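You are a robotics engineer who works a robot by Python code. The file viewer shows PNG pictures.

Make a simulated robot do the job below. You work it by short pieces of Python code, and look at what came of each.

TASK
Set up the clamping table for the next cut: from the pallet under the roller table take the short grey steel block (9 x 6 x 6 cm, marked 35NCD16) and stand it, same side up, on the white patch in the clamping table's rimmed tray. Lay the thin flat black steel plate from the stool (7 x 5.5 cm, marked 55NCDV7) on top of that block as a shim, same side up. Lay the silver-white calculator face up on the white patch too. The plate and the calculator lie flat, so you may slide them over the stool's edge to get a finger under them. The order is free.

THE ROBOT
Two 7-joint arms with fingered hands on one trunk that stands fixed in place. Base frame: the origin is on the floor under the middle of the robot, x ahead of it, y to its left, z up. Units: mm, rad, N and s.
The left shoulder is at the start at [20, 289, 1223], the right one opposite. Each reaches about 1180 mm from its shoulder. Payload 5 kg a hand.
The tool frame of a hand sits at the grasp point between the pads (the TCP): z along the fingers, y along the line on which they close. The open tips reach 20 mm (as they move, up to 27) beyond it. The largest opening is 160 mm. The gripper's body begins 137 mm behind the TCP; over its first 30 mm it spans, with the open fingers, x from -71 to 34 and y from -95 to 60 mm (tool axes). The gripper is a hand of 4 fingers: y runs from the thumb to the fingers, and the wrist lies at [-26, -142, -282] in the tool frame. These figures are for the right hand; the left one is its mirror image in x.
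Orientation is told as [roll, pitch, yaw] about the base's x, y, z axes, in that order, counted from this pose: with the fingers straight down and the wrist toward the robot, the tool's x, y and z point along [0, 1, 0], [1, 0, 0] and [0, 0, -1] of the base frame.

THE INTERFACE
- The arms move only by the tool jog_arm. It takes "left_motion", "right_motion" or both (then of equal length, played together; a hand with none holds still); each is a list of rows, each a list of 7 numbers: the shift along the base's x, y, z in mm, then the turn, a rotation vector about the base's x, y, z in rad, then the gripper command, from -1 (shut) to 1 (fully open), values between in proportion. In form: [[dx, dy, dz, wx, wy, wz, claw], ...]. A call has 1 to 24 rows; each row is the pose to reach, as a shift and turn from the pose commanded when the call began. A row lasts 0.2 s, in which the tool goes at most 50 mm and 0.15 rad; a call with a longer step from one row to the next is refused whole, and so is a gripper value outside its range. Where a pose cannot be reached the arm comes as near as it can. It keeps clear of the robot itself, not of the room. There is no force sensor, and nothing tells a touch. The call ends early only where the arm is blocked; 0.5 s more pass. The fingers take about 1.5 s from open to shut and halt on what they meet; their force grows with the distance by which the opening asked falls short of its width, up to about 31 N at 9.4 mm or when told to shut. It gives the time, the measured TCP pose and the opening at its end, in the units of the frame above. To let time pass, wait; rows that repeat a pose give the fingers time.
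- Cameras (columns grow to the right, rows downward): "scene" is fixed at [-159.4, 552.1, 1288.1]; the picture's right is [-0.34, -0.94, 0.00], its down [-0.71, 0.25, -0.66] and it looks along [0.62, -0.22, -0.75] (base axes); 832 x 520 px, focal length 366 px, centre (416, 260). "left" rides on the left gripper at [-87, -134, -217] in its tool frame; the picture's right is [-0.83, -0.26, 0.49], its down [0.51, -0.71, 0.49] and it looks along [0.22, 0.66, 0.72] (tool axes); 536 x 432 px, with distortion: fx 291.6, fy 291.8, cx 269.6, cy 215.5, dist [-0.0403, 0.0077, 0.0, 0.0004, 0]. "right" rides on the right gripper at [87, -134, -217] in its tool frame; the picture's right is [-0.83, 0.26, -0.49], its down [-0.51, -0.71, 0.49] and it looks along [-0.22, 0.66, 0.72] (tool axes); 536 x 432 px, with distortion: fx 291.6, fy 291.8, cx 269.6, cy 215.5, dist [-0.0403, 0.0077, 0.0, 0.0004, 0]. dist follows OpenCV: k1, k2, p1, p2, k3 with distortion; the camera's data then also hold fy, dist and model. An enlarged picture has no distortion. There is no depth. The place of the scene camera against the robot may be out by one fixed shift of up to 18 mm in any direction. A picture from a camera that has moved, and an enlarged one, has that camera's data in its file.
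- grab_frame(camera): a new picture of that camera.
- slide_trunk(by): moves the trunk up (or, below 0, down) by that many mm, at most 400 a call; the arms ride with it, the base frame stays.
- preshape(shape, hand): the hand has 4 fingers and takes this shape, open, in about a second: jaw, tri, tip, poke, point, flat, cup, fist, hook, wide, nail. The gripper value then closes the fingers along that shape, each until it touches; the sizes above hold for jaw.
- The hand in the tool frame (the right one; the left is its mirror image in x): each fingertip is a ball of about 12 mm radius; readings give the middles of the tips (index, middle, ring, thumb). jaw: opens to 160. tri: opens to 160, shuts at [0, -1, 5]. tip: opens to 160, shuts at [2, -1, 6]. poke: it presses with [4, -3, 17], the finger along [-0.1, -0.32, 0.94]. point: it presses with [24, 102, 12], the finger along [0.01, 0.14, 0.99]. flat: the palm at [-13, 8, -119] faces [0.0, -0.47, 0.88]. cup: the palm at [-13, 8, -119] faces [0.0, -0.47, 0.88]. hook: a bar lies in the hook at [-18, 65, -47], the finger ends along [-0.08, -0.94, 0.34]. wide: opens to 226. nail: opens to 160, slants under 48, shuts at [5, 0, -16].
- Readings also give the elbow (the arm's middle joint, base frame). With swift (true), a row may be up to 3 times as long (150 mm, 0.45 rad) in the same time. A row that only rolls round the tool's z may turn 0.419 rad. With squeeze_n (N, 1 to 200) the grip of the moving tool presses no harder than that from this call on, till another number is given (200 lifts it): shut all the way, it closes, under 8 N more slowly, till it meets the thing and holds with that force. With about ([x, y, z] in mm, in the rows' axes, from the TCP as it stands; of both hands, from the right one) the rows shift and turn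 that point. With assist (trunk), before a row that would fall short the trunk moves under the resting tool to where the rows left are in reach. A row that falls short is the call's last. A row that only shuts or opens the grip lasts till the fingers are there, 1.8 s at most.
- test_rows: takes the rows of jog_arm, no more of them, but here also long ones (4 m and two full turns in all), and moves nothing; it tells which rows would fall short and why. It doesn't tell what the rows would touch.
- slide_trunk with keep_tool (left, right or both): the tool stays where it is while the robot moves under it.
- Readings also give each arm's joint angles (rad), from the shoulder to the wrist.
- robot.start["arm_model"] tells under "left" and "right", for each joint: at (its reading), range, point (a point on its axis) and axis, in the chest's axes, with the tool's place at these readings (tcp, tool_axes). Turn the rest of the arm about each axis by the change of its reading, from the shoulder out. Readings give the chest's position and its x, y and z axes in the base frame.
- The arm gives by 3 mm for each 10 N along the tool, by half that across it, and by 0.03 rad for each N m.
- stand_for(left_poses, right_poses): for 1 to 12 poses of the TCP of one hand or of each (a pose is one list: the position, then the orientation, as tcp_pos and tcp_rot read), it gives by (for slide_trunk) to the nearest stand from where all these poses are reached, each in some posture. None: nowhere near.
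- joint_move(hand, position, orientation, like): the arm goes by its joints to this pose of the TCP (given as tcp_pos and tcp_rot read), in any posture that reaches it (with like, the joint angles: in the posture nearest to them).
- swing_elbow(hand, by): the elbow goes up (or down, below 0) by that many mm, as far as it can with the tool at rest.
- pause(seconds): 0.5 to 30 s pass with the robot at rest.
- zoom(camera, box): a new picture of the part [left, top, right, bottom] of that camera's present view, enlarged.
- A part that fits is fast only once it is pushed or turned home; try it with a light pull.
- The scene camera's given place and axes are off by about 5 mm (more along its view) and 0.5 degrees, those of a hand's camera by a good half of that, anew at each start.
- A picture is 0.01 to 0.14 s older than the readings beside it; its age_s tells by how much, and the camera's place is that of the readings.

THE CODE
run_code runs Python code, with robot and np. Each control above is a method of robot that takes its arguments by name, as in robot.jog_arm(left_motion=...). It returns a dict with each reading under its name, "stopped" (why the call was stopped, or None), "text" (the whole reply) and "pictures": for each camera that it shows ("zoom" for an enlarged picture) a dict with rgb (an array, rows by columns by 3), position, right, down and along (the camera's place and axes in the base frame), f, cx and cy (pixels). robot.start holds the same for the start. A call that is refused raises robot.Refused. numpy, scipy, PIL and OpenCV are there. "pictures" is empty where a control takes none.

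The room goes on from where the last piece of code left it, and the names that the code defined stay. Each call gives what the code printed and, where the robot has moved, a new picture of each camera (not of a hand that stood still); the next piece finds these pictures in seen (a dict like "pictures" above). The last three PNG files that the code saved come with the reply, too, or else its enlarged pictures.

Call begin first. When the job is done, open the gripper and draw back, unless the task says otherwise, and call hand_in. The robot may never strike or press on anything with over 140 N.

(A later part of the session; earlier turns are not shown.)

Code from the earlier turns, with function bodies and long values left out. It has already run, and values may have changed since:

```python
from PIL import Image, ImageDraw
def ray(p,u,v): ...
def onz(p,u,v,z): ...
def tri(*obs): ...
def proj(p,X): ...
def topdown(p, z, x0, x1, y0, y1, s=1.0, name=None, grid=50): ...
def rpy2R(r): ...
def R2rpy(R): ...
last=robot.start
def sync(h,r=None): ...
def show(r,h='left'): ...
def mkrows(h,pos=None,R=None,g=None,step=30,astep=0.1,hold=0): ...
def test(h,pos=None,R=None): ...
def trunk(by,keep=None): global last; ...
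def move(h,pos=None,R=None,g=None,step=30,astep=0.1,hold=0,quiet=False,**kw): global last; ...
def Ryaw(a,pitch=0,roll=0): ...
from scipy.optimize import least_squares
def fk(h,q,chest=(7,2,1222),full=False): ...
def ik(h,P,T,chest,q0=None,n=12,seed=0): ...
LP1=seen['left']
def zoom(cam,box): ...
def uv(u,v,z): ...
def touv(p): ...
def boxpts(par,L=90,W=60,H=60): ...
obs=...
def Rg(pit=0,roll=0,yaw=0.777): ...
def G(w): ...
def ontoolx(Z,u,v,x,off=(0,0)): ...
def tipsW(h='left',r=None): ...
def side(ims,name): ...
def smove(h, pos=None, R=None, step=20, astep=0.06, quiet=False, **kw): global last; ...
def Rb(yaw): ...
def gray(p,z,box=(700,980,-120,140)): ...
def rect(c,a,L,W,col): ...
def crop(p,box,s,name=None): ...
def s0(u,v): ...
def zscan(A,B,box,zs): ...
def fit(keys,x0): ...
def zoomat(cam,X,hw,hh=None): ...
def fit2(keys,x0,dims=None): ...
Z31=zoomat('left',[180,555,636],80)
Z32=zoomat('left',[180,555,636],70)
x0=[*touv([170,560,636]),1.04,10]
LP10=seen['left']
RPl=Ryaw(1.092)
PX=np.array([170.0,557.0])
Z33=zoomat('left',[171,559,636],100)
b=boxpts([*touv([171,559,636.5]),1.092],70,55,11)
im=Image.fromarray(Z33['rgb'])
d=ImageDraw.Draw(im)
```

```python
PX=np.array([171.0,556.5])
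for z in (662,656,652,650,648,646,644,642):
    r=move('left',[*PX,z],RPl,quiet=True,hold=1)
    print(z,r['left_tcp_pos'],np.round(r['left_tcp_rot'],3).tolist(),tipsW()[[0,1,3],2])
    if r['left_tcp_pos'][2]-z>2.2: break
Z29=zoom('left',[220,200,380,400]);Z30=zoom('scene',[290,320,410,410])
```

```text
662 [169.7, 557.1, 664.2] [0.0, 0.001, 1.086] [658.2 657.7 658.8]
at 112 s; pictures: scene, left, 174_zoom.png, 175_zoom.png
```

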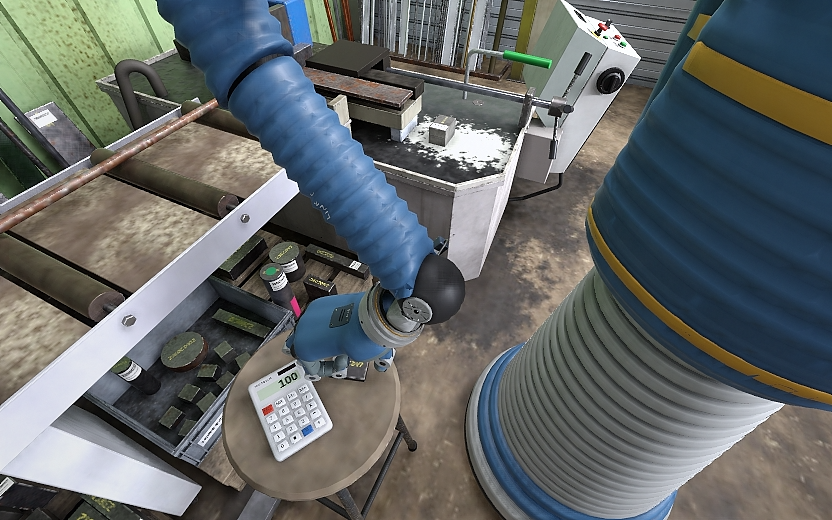

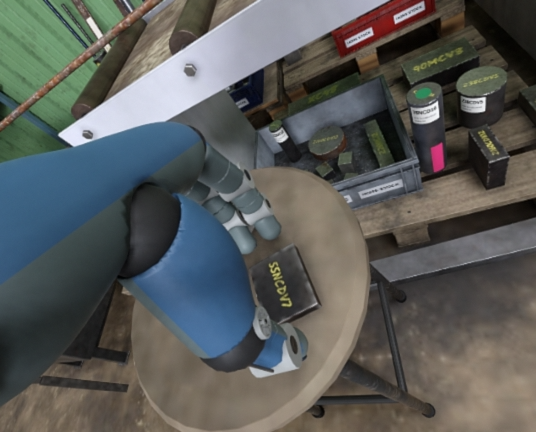

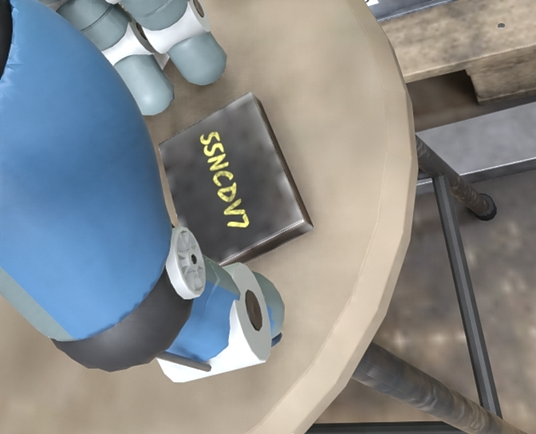

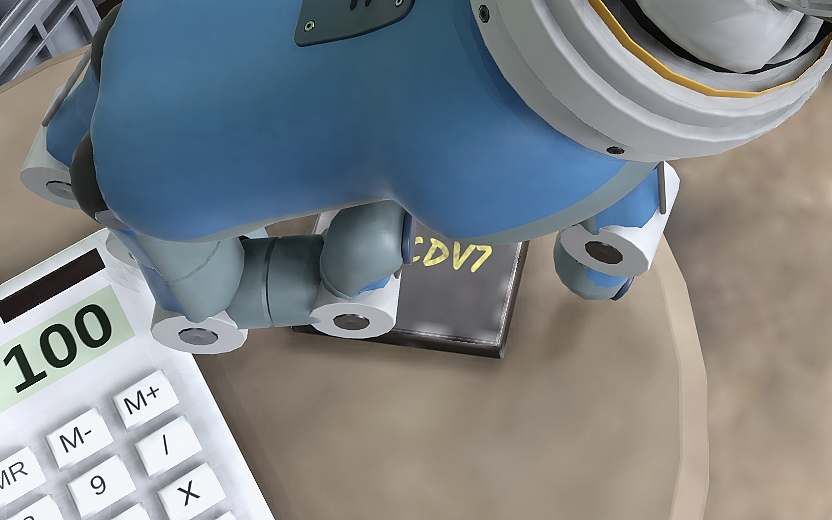

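```python
for z in (655,651,648,646,644,642,640):
    r=move('left',[*PX,z],RPl,quiet=True,hold=1)
    print(z,r['left_tcp_pos'],np.round(r['left_tcp_rot'],3).tolist(),tipsW()[[0,1,3],2])
    if r['left_tcp_pos'][2]-z>3.3 or abs(r['left_tcp_rot'][1])>0.012: break
Z29=zoom('left',[220,200,380,400]);Z30=zoom('scene',[290,320,410,410])
```

```text
655 [169.2, 556.7, 656.0] [0.0, 0.0, 1.086] [650.1 649.6 650.5]
651 [171.9, 556.9, 652.6] [0.0, 0.001, 1.086] [646.6 646.1 647.2]
648 [170.0, 558.3, 648.8] [0.0, 0.0, 1.086] [642.9 642.4 643.3]
646 [169.5, 555.4, 647.8] [0.0, 0.001, 1.086] [641.8 641.3 642.7]
644 [170.5, 557.0, 648.7] [0.002, -0.002, 1.089] [642.9 642.3 643.4]
at 116 s; pictures: scene, left, 182_zoom.png, 183_zoom.png
```

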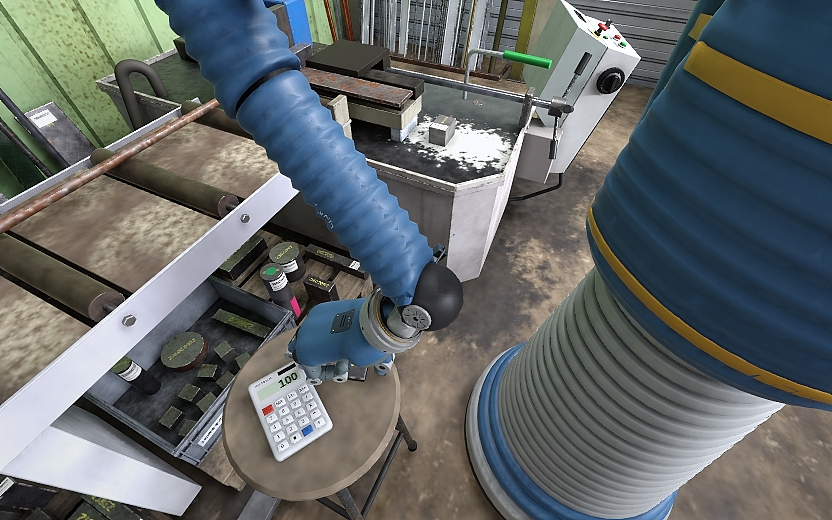

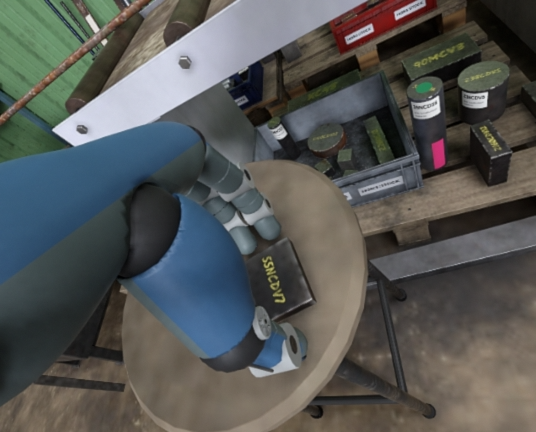

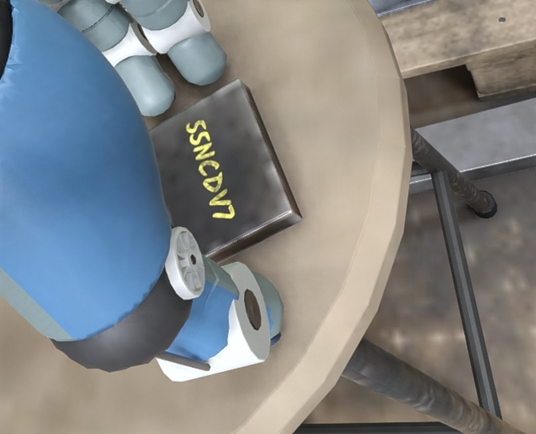

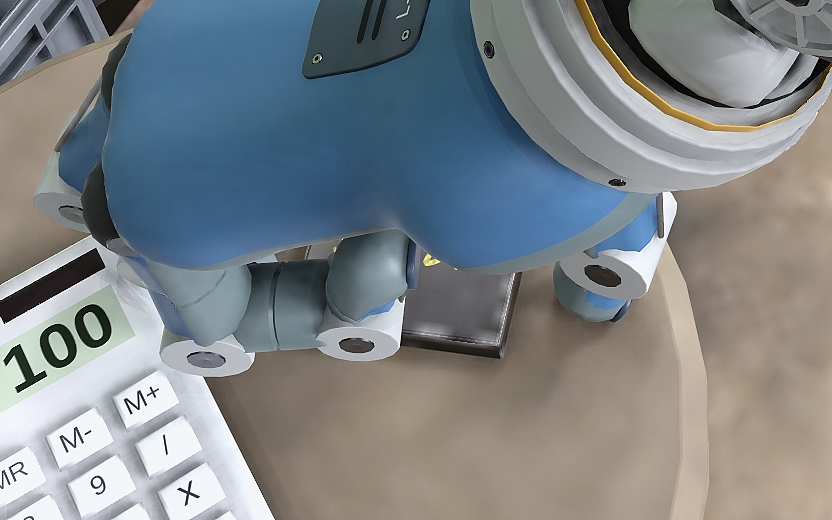

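```python
move('left',[*PX,646.5],RPl,hold=1)
r=move('left',g=-1,hold=3,squeeze_n=12)
print(r['left_fingertips'])
Z34=zoom('left',[220,200,380,400])
r=move('left',[*PX,670],RPl,step=5)
print(r['left_fingertips'])
Z35=zoom('left',[220,200,380,400]);side([Z34,Z35],'a.png')
```

```text
t 116.9 stop None | left [170.8 556.9 648.7] [0.001, -0.002, 1.089] w 87.8 elbow [ 312.9  598.8 1235.5] chest z 1372.5
t 118.4 stop None | left [169.7 557.8 648.6] [-0.002, 0.004, 1.089] w 68.7 elbow [ 313.8  598.6 1233.9] chest z 1372.5
[[-14.7, 48.4, 6.9], [14.9, 48.3, 6.4], [45.0, -11.3, -86.8], [-0.1, -45.9, 5.1]]
t 120.1 stop None | left [170.7 557.3 672.1] [0.0, 0.002, 1.089] w 36.9 elbow [ 313.2  603.9 1253.3] chest z 1372.2
[[-15.0, 32.4, 6.3], [16.0, 32.4, 7.0], [45.0, -11.3, -86.8], [-1.2, -29.9, 5.2]]
at 121 s; pictures: scene, left, a.png
```

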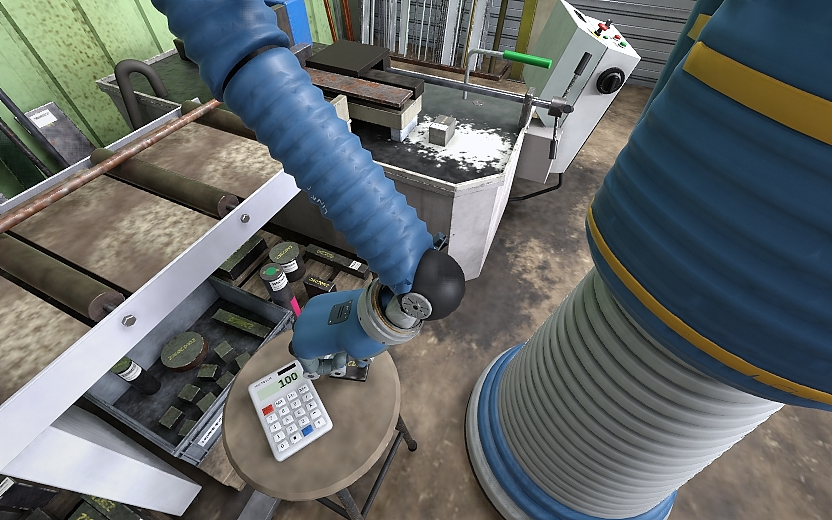

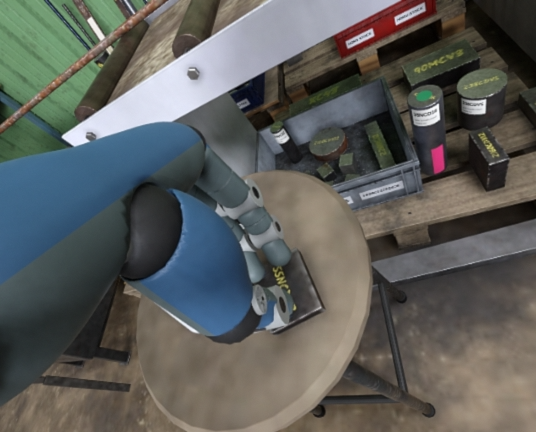

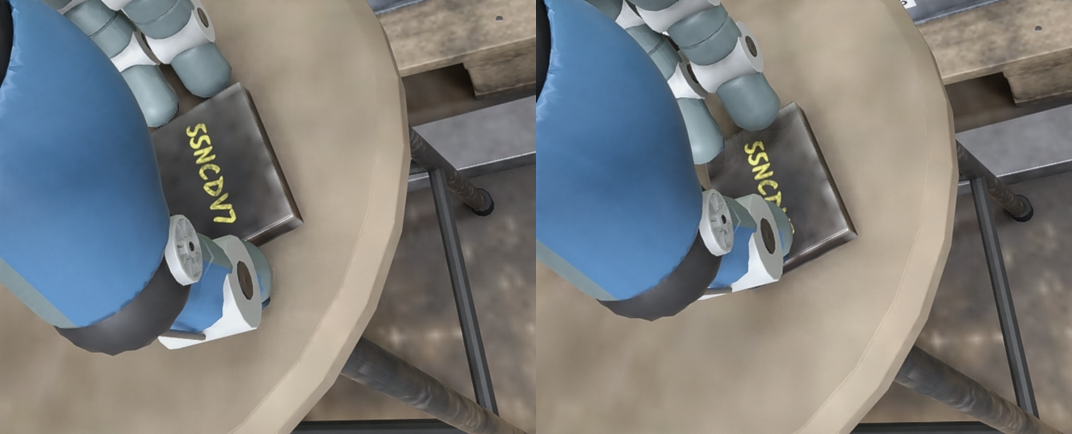

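```python
r=move('left',[*PX,675],RPl,g=G(88),hold=3,squeeze_n=200)
Z36=zoomat('left',[171,559,636],80)
b=boxpts([*touv([171,559,636.5]),1.092],70,55,11)
im=Image.fromarray(Z36['rgb']);d=ImageDraw.Draw(im)
d.line([tuple(proj(Z36,b[n])) for n in('FR','FL','NL','NR','FR')],fill='red');im.save('a.png')
print({n:proj(Z36,b[n]) for n in b})
Z37=zoom('scene',[345,340,405,385]);side([Z37],'b.png')
```

```text
t 122.3 stop None | left [170.2 557.3 676.6] [0.0, 0.002, 1.089] w 86.7 elbow [ 311.7  606.  1257. ] chest z 1372.2
{'FR': array([306.4,  81. ]), 'FL': array([165.7, 160.8]), 'NR': array([390.2, 280.7]), 'NL': array([222.5, 365.2]), 'FRb': array([320.2,  94.6]), 'FLb': array([182.4, 172. ]), 'NRb': array([403.9, 290.7]), 'NLb': array([240.4, 372.5])}
at 122 s; pictures: scene, left, a.png, b.png
```

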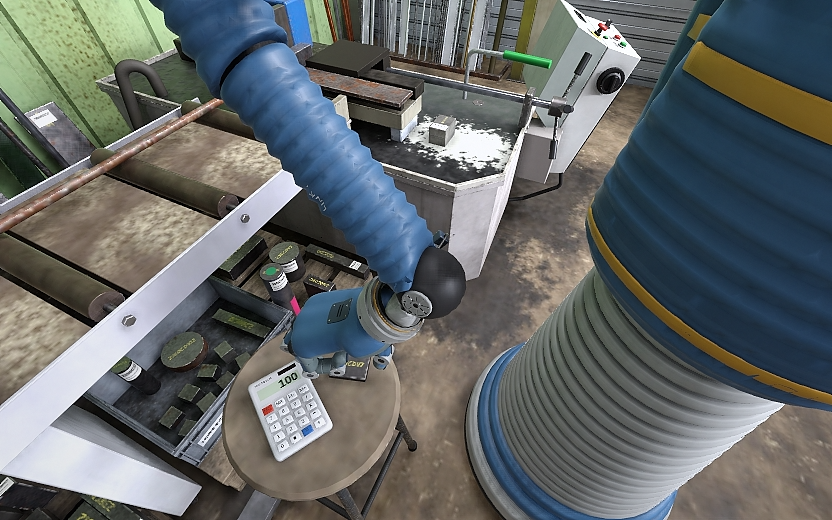

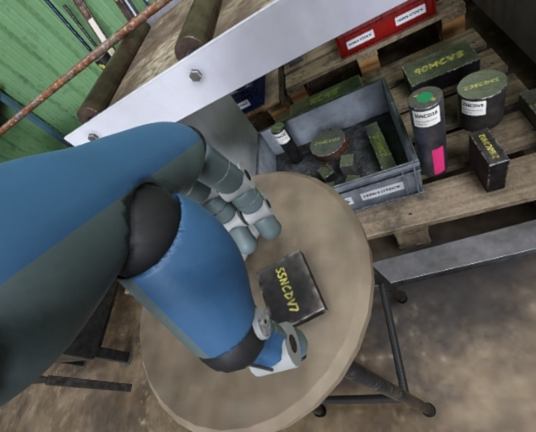

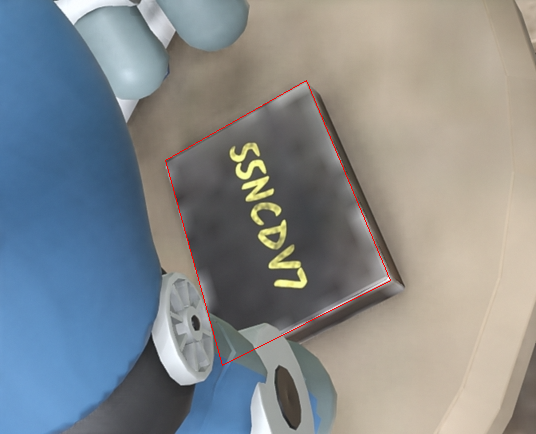

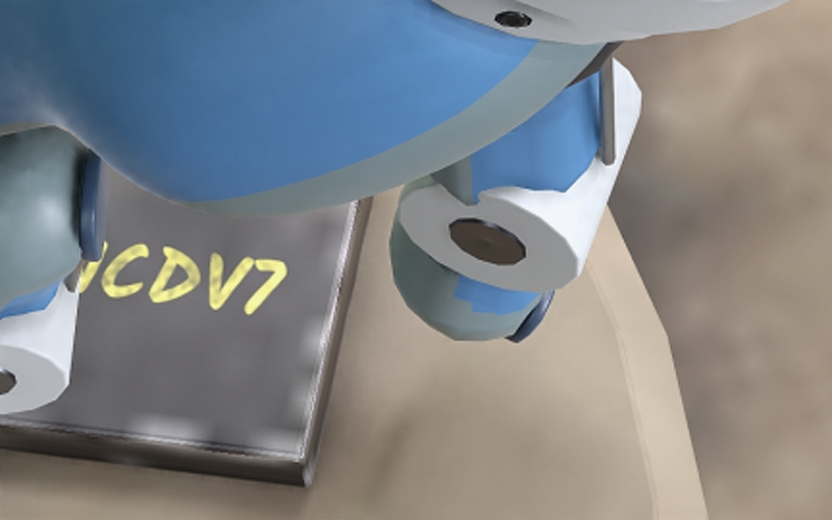

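```python
smove('left',[*PX,654],RPl,step=10)
move('left',[*PX,645],RPl,step=4,hold=1)
r=move('left',g=-1,hold=6,squeeze_n=200)
print(r['left_fingertips'])
ims=[zoom('left',[220,200,340,360])]
for z in (647,649,651,653,656,660):
    r=move('left',[*PX,z],RPl,quiet=True)
    print(z,r['left_tcp_pos'],np.round(r['left_tcp_rot'],3).tolist(),r['left_grip_width'],r['left_fingertips'])
    if z in(651,656,660): ims.append(zoom('left',[220,200,340,360]))
    if r['left_grip_width']<52: break
side(ims,'a.png')
```

```text
t 124.0 stop None | left [170.7 556.4 656. ] [0.0, 0.002, 1.089] w 86.7 elbow [ 313.9  604.3 1240.3] chest z 1371.6
t 125.1 stop None | left [171.8 555.7 648.3] [0.0, -0.001, 1.087] w 88.6 elbow [ 311.   598.9 1232.8] chest z 1373.0
t 127.2 stop None | left [171.7 555.4 649.7] [-0.003, 0.005, 1.088] w 65.4 elbow [ 312.4  602.4 1237.2] chest z 1372.9
[[-16.9, 46.7, 7.5], [14.9, 48.2, 6.0], [45.0, -11.3, -86.8], [0.2, -45.9, 5.4]]
647 [171.1, 557.8, 649.6] [-0.002, 0.002, 1.091] 61.1 [[-15.3, 44.9, 6.7], [15.2, 45.5, 5.3], [45.2, -9.9, -99.3], [0.0, -42.8, 5.5]]
649 [170.7, 556.0, 649.2] [-0.001, 0.003, 1.089] 60.5 [[-15.3, 44.9, 6.7], [15.2, 45.5, 5.3], [45.6, -6.6, -104.7], [0.0, -42.8, 5.5]]
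651 [171.0, 556.0, 655.8] [-0.003, 0.009, 1.091] 52.9 [[-16.4, 40.3, 6.3], [15.4, 40.6, 4.3], [45.8, -7.0, -103.2], [1.0, -34.5, 4.1]]
653 [171.2, 555.9, 656.2] [-0.003, 0.008, 1.091] 51.2 [[-15.2, 40.0, 7.2], [15.5, 39.3, 6.5], [45.8, -7.0, -103.2], [1.0, -34.5, 4.1]]
at 130 s; pictures: scene, left, a.png
```

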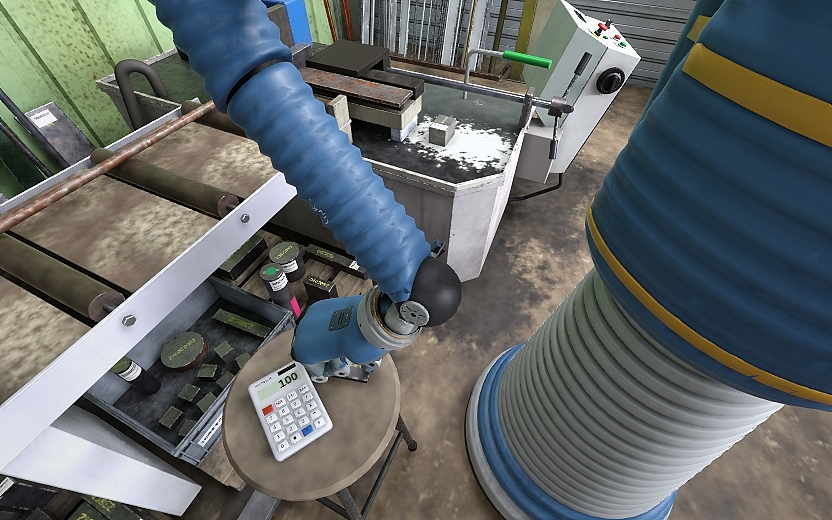

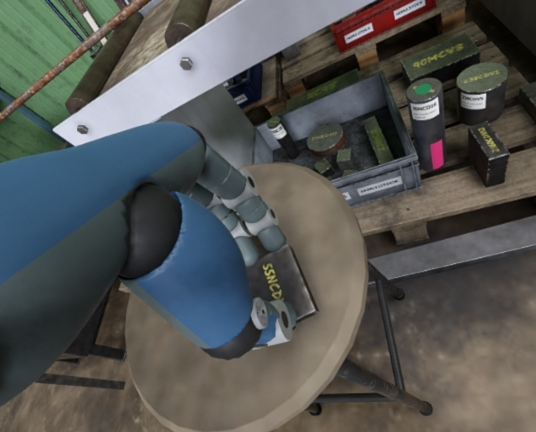

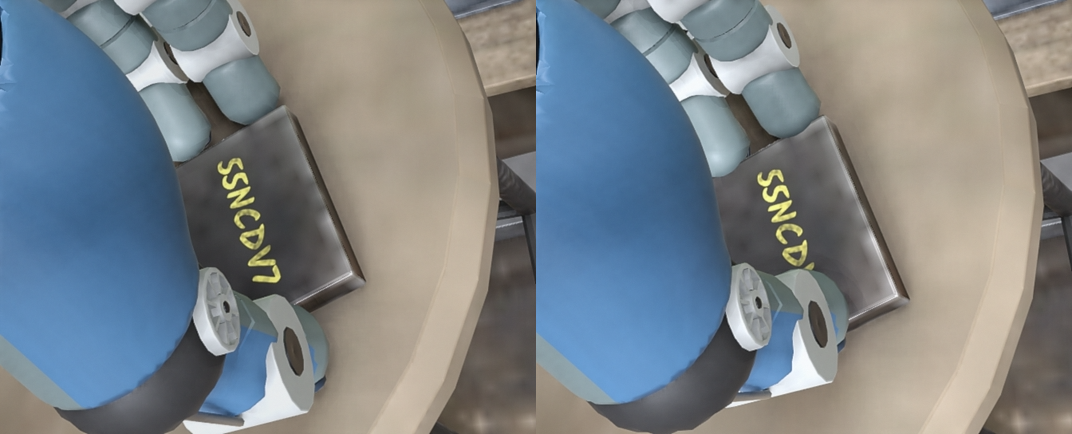

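```python
move('left',[*PX,662],RPl,g=G(88),hold=3)
smove('left',[*PX,690],RPl,step=15)
smove('left',[105,560,760],RPl,step=20)
LP11=robot.grab_frame(camera='left')['pictures']['left']
Z38=zoomat('left',[168,552,636],70)
side([Z38],'b.png')
topdown(LP11,625.5,-40,340,450,830,2.4,'a.png')
topdown(LP1,625.5,-40,340,450,830,2.4,'c.png')
```

```text
t 131.9 stop None | left [169.5 556.4 664.9] [0.001, 0.001, 1.09] w 87.0 elbow [ 309.6  605.5 1246. ] chest z 1371.2
t 133.1 stop None | left [172.2 556.1 691.2] [0.001, 0.001, 1.09] w 87.5 elbow [ 313.   615.  1269.1] chest z 1371.2
t 135.1 stop None | left [105.6 560.4 761.7] [-0.002, 0.0, 1.087] w 87.5 elbow [ 291.3  639.  1287.6] chest z 1371.2
at 135 s; pictures: scene, left, b.png, a.png, c.png
```

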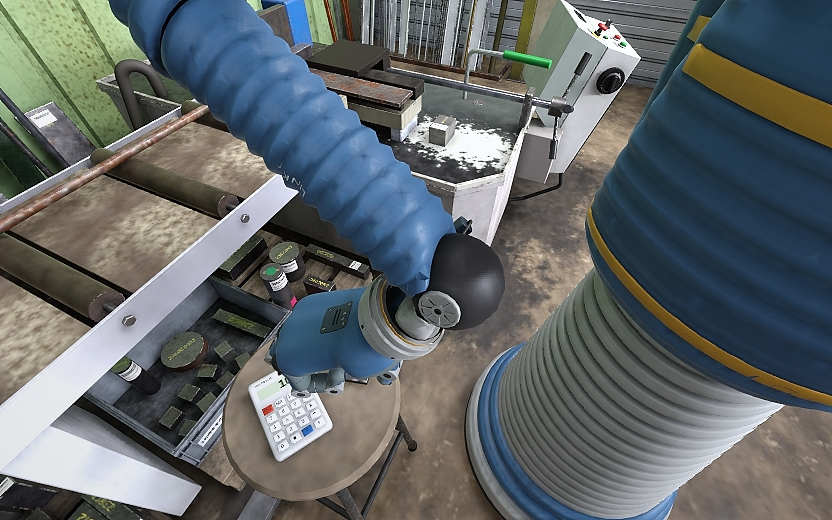

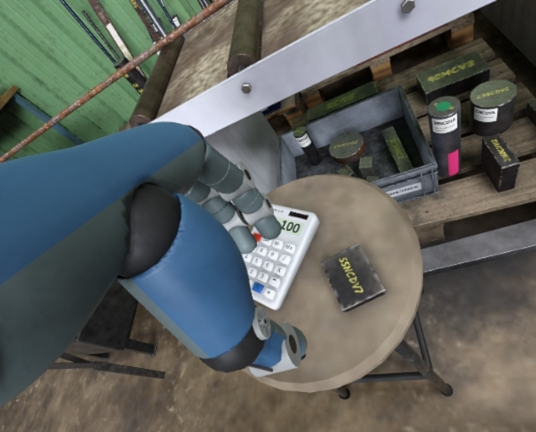

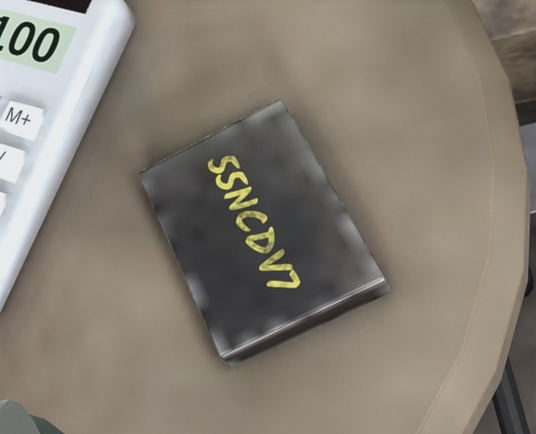

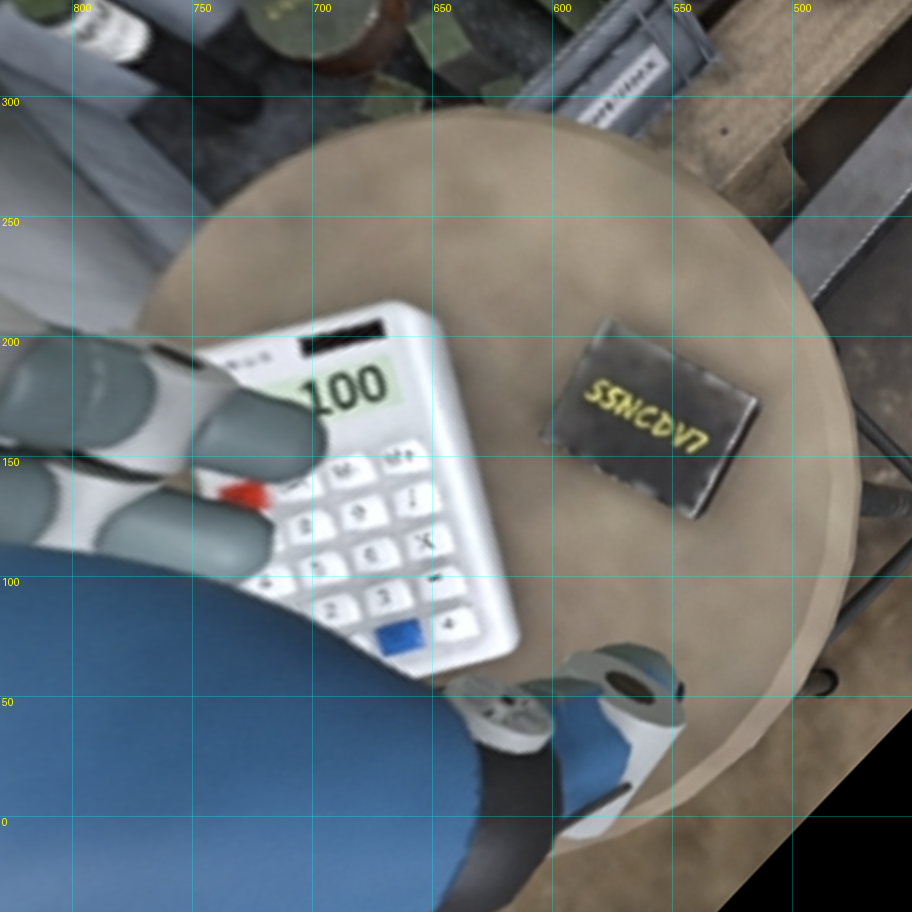

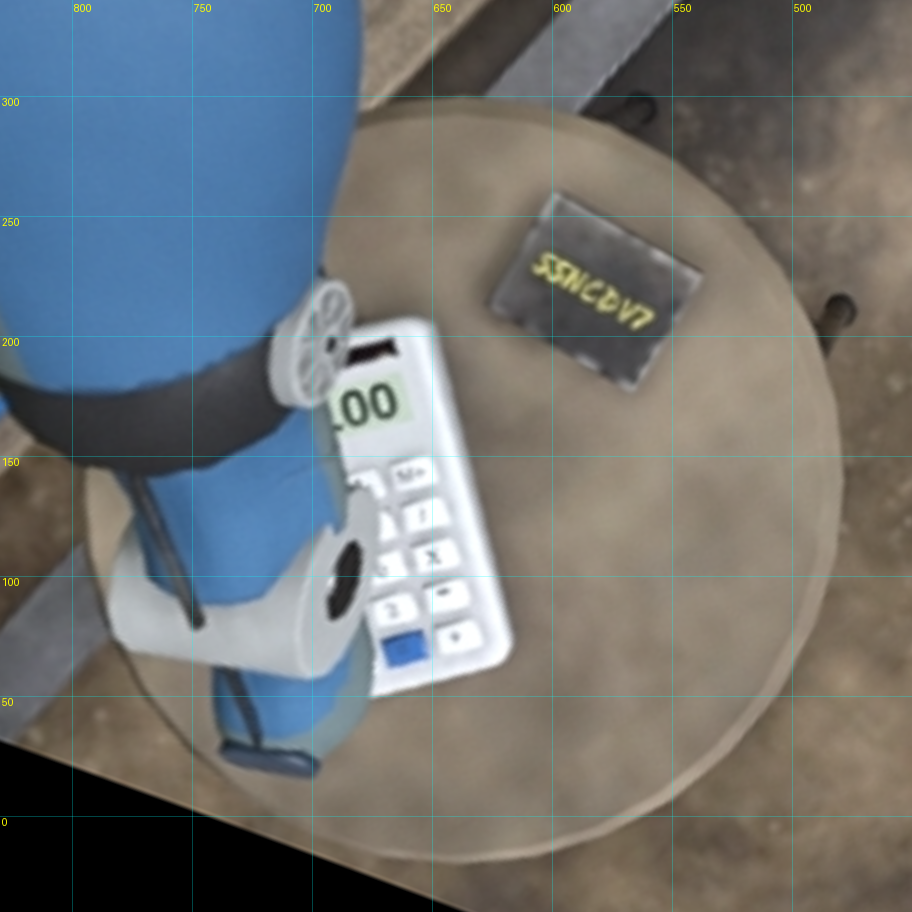

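```python
obs['Z38']=(Z38,{'FR':(280,99),'FL':(139,174),'NR':(385,277),'NL':(220,358),'NRb':(391,291),'NLb':(232,367)})
def fit3(k,z,x0,dims=(70,55,11)):
    def f(par):
        b=boxpts([par[0],par[1],z,par[2]],*dims);return np.concatenate([proj(obs[k][0],b[n])-np.array(x) for n,x in obs[k][1].items()])
    s=least_squares(f,[*touv([x0[0],x0[1],0])[:2],x0[2]]);c=uv(s.x[0],s.x[1],z);print(k,c,round(s.x[2],3),np.abs(s.fun).max().round(1));return c,s.x[2]
c,a=fit3('Z38',636.5,[168,553,1.09])
PX=c[:2]-1.5*np.array([np.cos(a),np.sin(a)]);RPl=Ryaw(a)
test('left',[170,509.5,645],Ryaw(1.8,-0.1))
smove('left',[*PX,700],RPl,step=20)
smove('left',[*PX,668],RPl,step=10)
def overlay(Z,c,a,dims=(70,55,11),name='a.png'):
    b=boxpts([*touv(c),a],*dims);im=Image.fromarray(Z['rgb']);d=ImageDraw.Draw(im)
    d.line([tuple(proj(Z,b[n])) for n in('FR','FL','NL','NR','FR')],fill='red');im.save(name)
overlay(zoomat('left',c,90),c,a)
```

```text
Z38 [164.3 554.6 636.5] 1.081 2.3
every row is in reach
left fingertips at the last pose, as now bent (base frame): [[173.0, 568.0, 646.0], [142.0, 561.0, 646.0], [130.0, 481.0, 732.0], [183.0, 454.0, 636.0]]
t 137.0 stop None | left [162.  554.5 702.1] [0.0, 0.002, 1.083] w 87.5 elbow [ 310.7  613.  1270.5] chest z 1371.2
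t 138.5 stop None | left [163.6 553.6 669. ] [-0.002, 0.0, 1.083] w 87.5 elbow [ 308.8  606.4 1245.8] chest z 1371.2
at 138 s; pictures: scene, left, a.png
```

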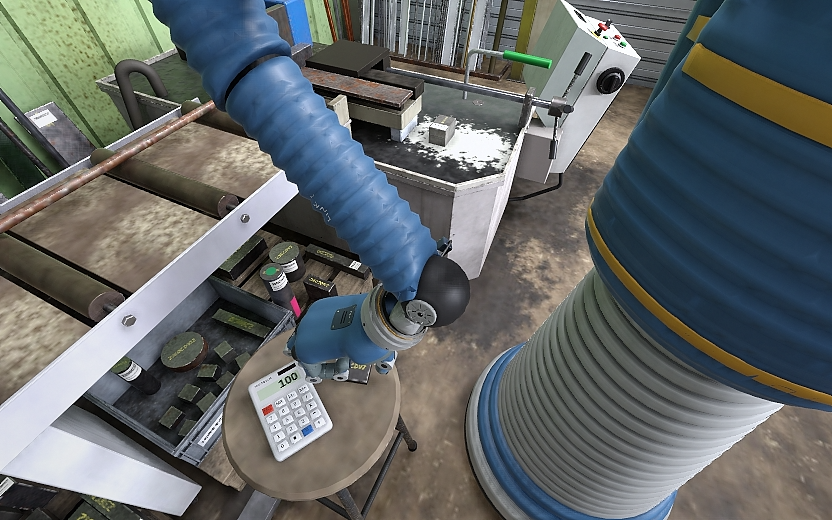

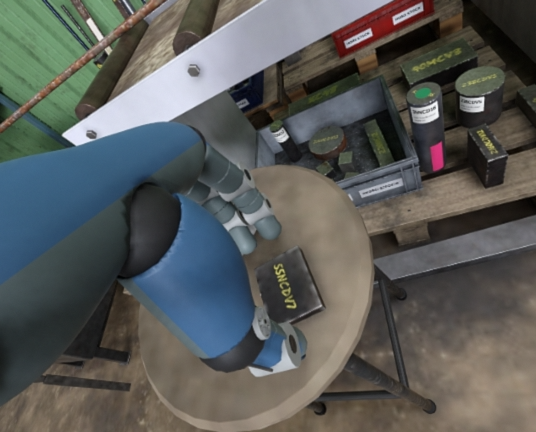

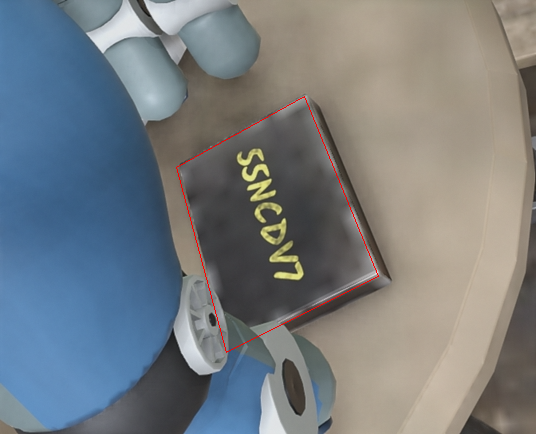

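```python
move('left',[*PX,654],RPl,step=6)
move('left',[*PX,646.5],RPl,step=4,hold=1)
r=move('left',g=G(66),hold=4)
print(r['left_fingertips'])
smove('left',[168,528,646.5],Ryaw(1.6),step=6,astep=0.06)
print(last['left_fingertips'],last['left_joint angles'])
Z39=zoom('left',[200,180,400,400]);Z40=zoom('scene',[310,320,430,410])
```

```text
t 139.4 stop None | left [161.7 553.9 655.5] [-0.002, 0.0, 1.083] w 87.5 elbow [ 307.9  601.9 1231.5] chest z 1371.2
t 140.8 stop None | left [163.  555.  648.1] [0.002, 0.0, 1.083] w 87.5 elbow [ 305.6  600.1 1228.7] chest z 1371.2
t 142.7 stop None | left [164.3 554.1 648.4] [-0.001, -0.001, 1.082] w 67.6 elbow [ 311.   599.7 1230.6] chest z 1371.2
[[-16.0, 47.2, 5.8], [14.6, 46.9, 6.1], [44.9, -8.1, -97.5], [0.2, -45.3, 4.7]]
t 146.0 stop None | left [167.7 528.5 648.2] [-0.001, -0.005, 1.593] w 66.9 elbow [ 299.8  615.4 1235.2] chest z 1371.1
[[-14.2, 46.6, 6.4], [16.3, 48.0, 5.9], [44.8, -10.4, -93.0], [-1.0, -45.4, 5.0]] [1.23, 0.838, 0.339, 2.164, 0.48, 1.388, 0.461]
at 146 s; pictures: scene, left, 223_zoom.png, 224_zoom.png
```

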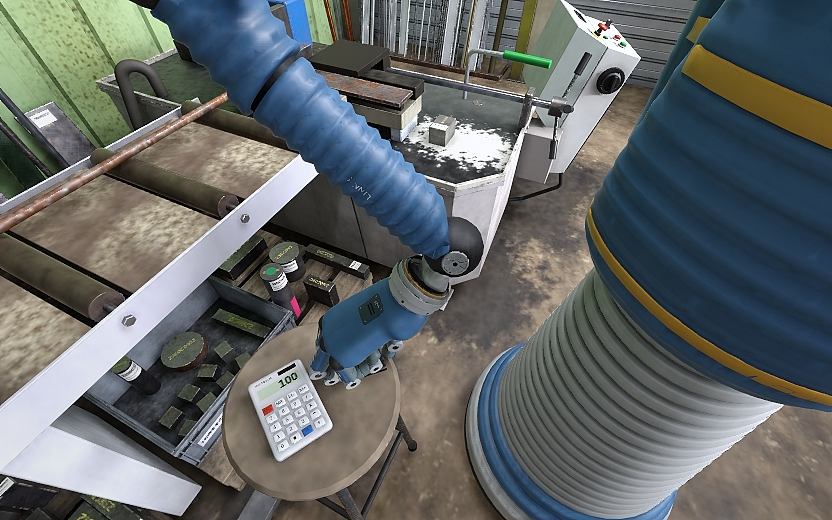

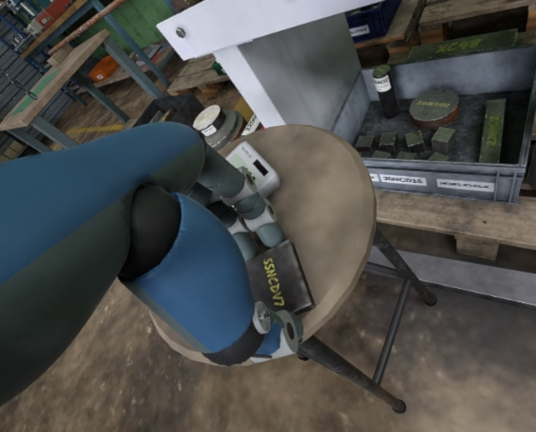

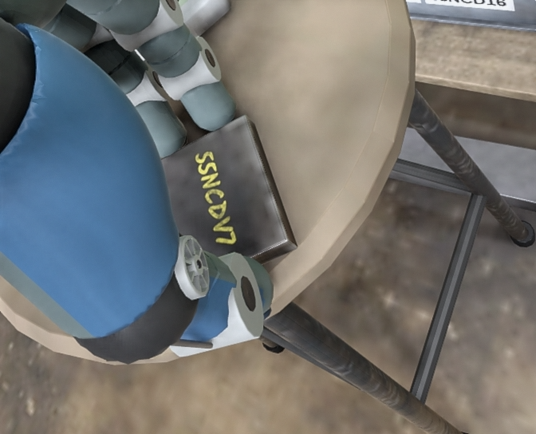

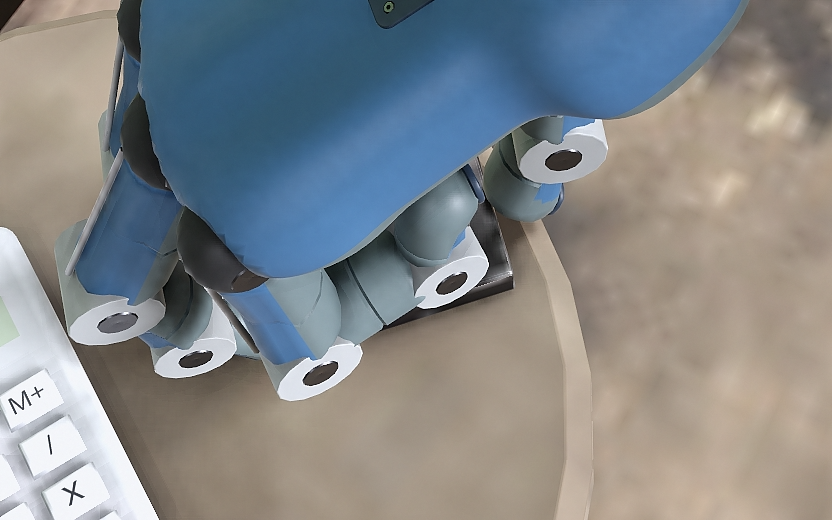

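```python
PX=np.array([170.,510.])
smove('left',[*PX,646.5],Ryaw(1.8),step=5,astep=0.05)
move('left',[*PX,648],g=G(80),hold=2)
RT=Ryaw(1.8,-0.09)
smove('left',[*PX,647],RT,astep=0.04)
for z in (645,643,641,639):
    r=move('left',[*PX,z],RT,quiet=True,hold=1)
    print(z,r['left_tcp_pos'],np.round(r['left_tcp_rot'],3).tolist(),tipsW()[[0,1,3],2])
    if r['left_tcp_pos'][2]-z>2.6 or abs(r['left_tcp_rot'][1]+0.09)>0.01: break
Z39=zoom('left',[200,180,400,400]);Z40=zoom('scene',[350,325,430,385])
```

```text
t 147.8 stop None | left [168.9 509.3 649.1] [0.001, -0.007, 1.795] w 66.1 elbow [ 299.1  610.4 1240. ] chest z 1371.0
t 149.0 stop None | left [169.4 508.8 649.6] [0.001, -0.005, 1.795] w 78.9 elbow [ 300.3  613.6 1238.8] chest z 1371.0
t 150.1 stop None | left [170.3 509.6 648.9] [-0.002, -0.088, 1.799] w 79.3 elbow [ 316.5  591.1 1217.4] chest z 1371.0
645 [169.7, 510.7, 644.8] [-0.002, -0.088, 1.799] [643.7 642.3 635. ]
643 [169.3, 510.9, 645.5] [-0.002, -0.088, 1.799] [644.4 643.  635.7]
641 [169.4, 511.3, 645.1] [0.0, -0.089, 1.799] [644.  642.7 635.3]
at 152 s; pictures: scene, left, 232_zoom.png, 233_zoom.png
```

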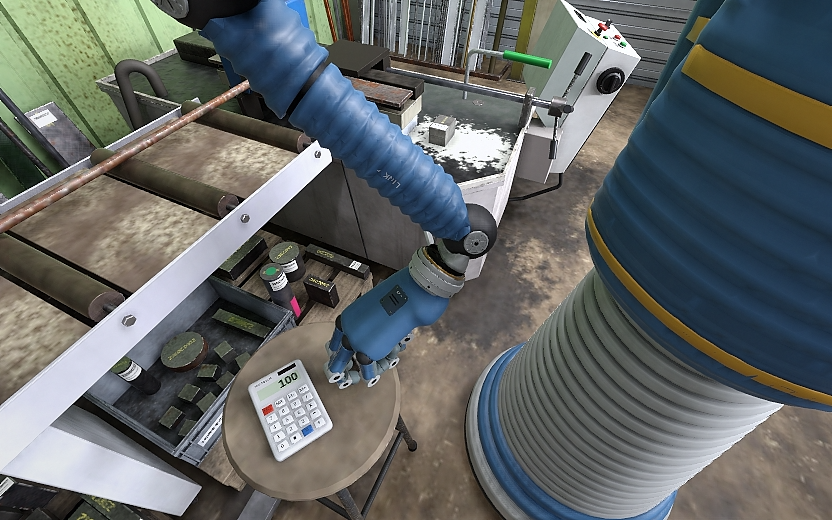

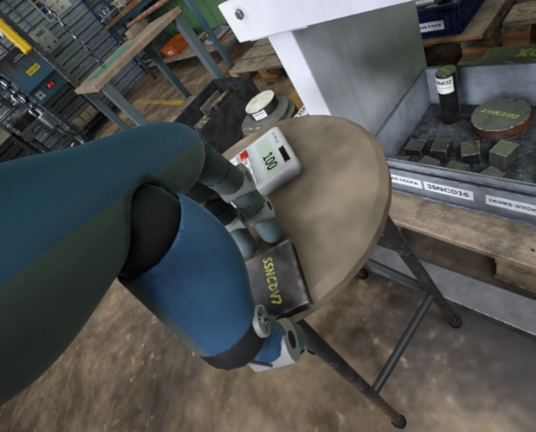

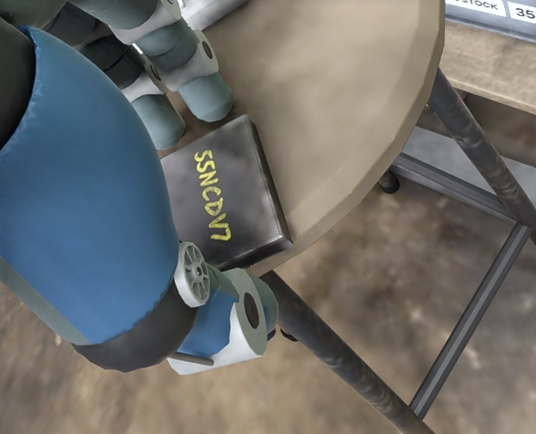

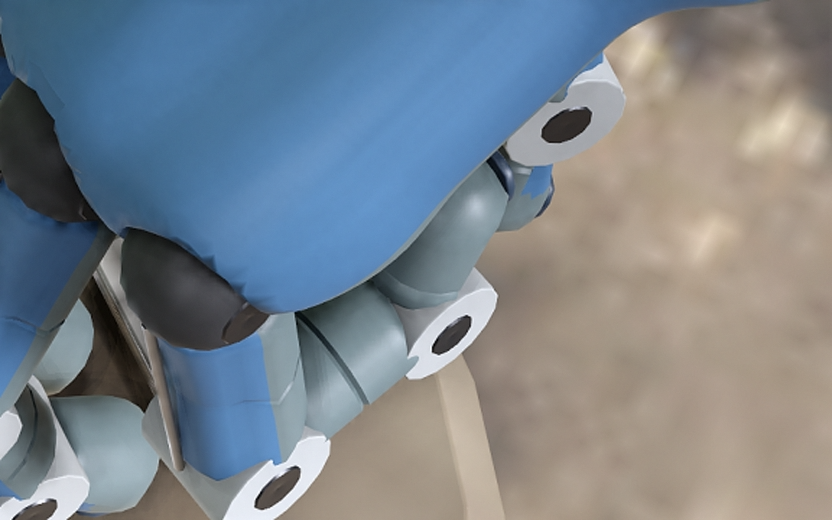

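```python
move('left',[*PX,642.5],RT,hold=0)
r=move('left',g=G(63),hold=5)
print(r['left_fingertips'])
ims=[zoom('left',[220,200,340,360])]
for z in (645,648,651,655,660):
    r=move('left',[*PX,z],RT,quiet=True)
    print(z,r['left_tcp_pos'],np.round(r['left_tcp_rot'],3).tolist(),r['left_grip_width'],r['left_fingertips'])
    if z in(651,660): ims.append(zoom('left',[220,200,340,360]))
    if r['left_grip_width']<63.5: break
side(ims,'a.png')
```

```text
t 152.8 stop None | left [170.6 509.1 644.8] [0.0, -0.089, 1.799] w 80.1 elbow [ 314.8  589.7 1217.3] chest z 1371.0
t 155.3 stop None | left [170.2 509.4 645.1] [-0.002, -0.089, 1.799] w 64.5 elbow [ 314.8  589.7 1217.3] chest z 1371.0
[[-14.9, 43.8, 7.7], [15.3, 44.6, 6.0], [44.7, -7.1, -103.1], [-1.1, -47.1, 4.7]]
645 [169.2, 509.7, 646.3] [-0.002, -0.088, 1.799] 65.2 [[-16.3, 44.0, 6.8], [15.3, 44.6, 6.0], [44.7, -7.1, -103.1], [0.1, -47.0, 3.9]]
648 [170.3, 510.2, 649.5] [-0.002, -0.089, 1.799] 63.6 [[-16.7, 42.8, 7.1], [14.7, 43.7, 6.2], [44.7, -7.1, -103.1], [0.1, -47.0, 3.9]]
651 [169.2, 510.0, 651.4] [-0.002, -0.088, 1.797] 63.6 [[-15.6, 44.8, 6.3], [14.7, 43.7, 6.2], [45.0, -11.3, -88.8], [-0.1, -47.4, 4.5]]
655 [170.8, 510.0, 657.5] [-0.002, -0.088, 1.799] 62.1 [[-15.5, 44.4, 6.4], [14.7, 43.7, 6.2], [44.7, -11.2, -87.2], [0.0, -44.8, 5.0]]
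at 158 s; pictures: scene, left, a.png
```

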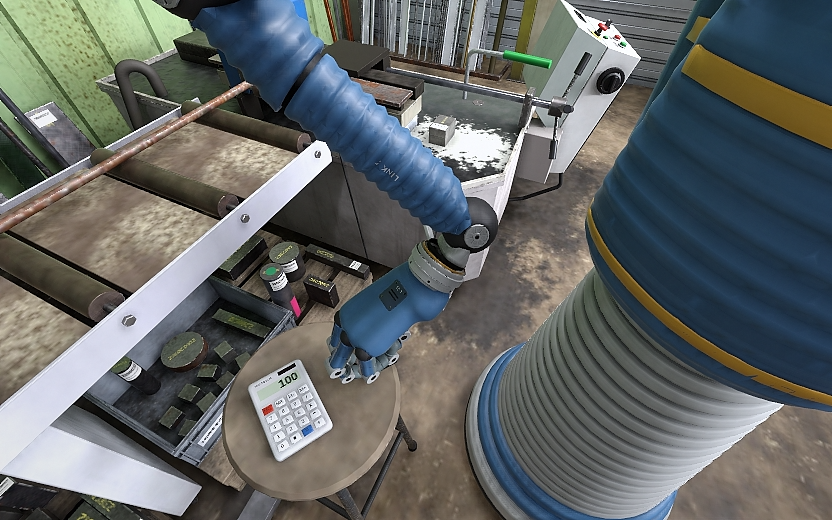

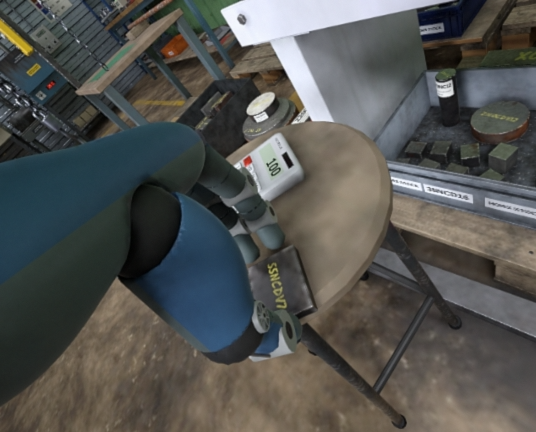

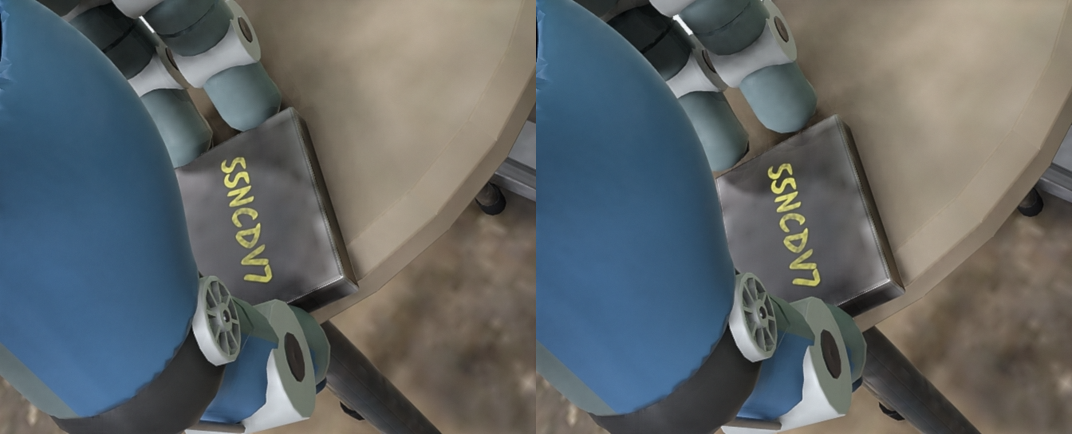

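```python
move('left',g=G(88),hold=2)
smove('left',[*PX,690],Ryaw(1.8),step=15)
smove('left',[115,490,715],Ryaw(1.8),step=20)
LP12=robot.grab_frame(camera='left')['pictures']['left']
Z41=zoomat('left',[170,510,636],90)
side([Z41],'b.png')
topdown(Z41,626,100,260,440,600,5,'a.png',20)
```

```text
t 159.3 stop None | left [170.9 509.9 657.5] [-0.002, -0.088, 1.799] w 85.9 elbow [ 314.1  593.2 1224.7] chest z 1371.0
t 160.6 stop None | left [169.7 510.5 691.2] [0.003, 0.004, 1.797] w 85.9 elbow [ 290.   632.  1270.4] chest z 1374.0
t 162.1 stop None | left [114.9 489.8 715.3] [-0.001, 0.001, 1.795] w 85.9 elbow [ 282.6  628.8 1247.6] chest z 1373.9
at 162 s; pictures: scene, left, b.png, a.png
```

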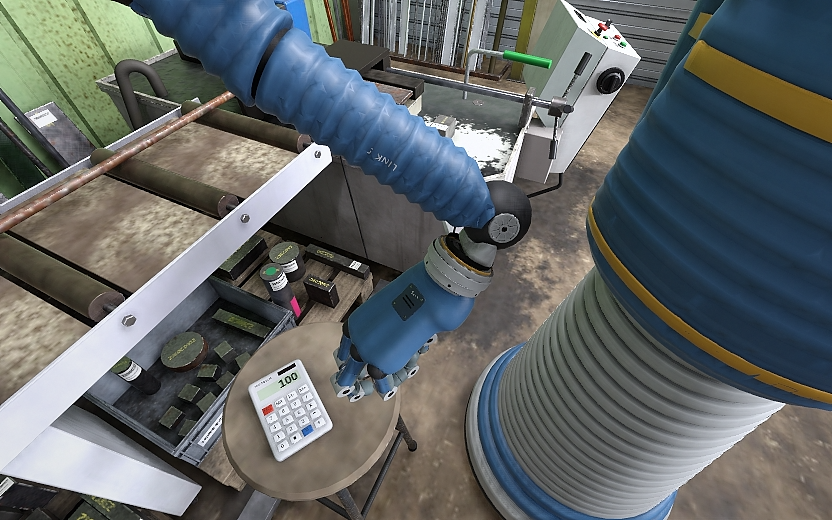

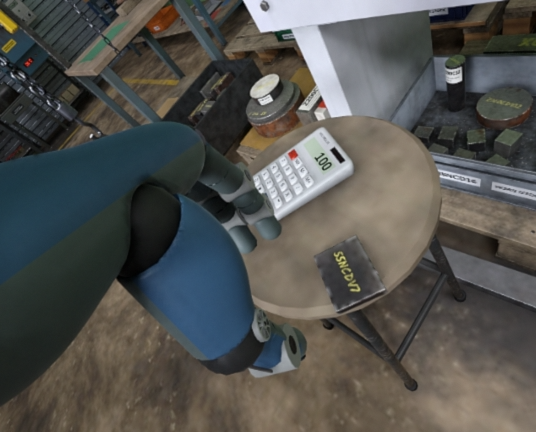

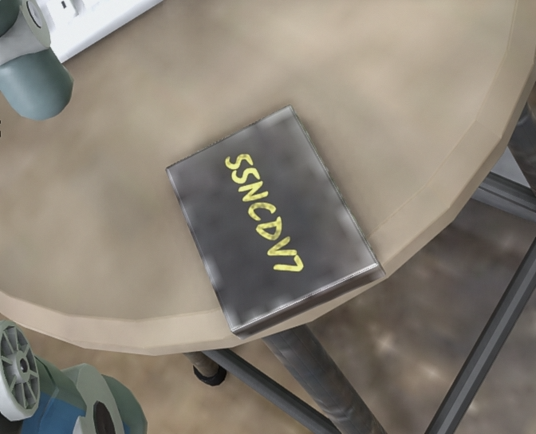

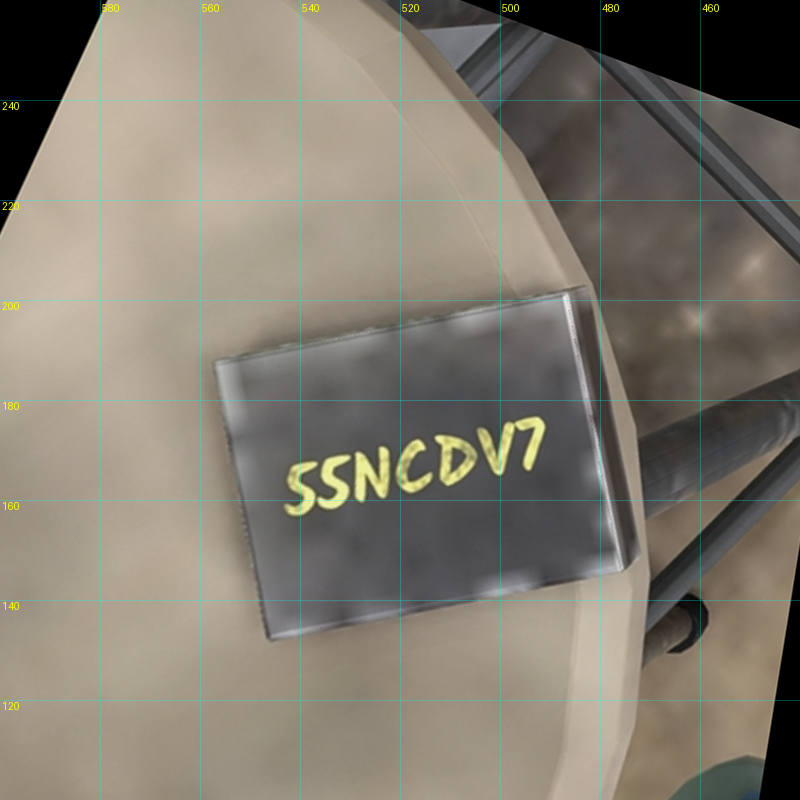

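```python
a=1.767;RP=Ryaw(a);D=np.array([np.cos(a),np.sin(a)]);C=np.array([169.4,511.6])
PX=C-1.0*D
smove('left',[*PX,690],RP,step=20)
smove('left',[*PX,668],RP,step=10)
overlay(zoomat('left',[*C,636.5],90),[*C,636.5],a)
```

```text
t 163.8 stop None | left [169.9 509.7 690.9] [-0.002, 0.007, 1.768] w 85.9 elbow [ 292.7  630.9 1268.9] chest z 1373.9
t 165.0 stop None | left [168.6 512.  668.9] [-0.003, 0.005, 1.768] w 85.9 elbow [ 295.2  622.  1250.3] chest z 1373.6
at 165 s; pictures: scene, left, a.png
```

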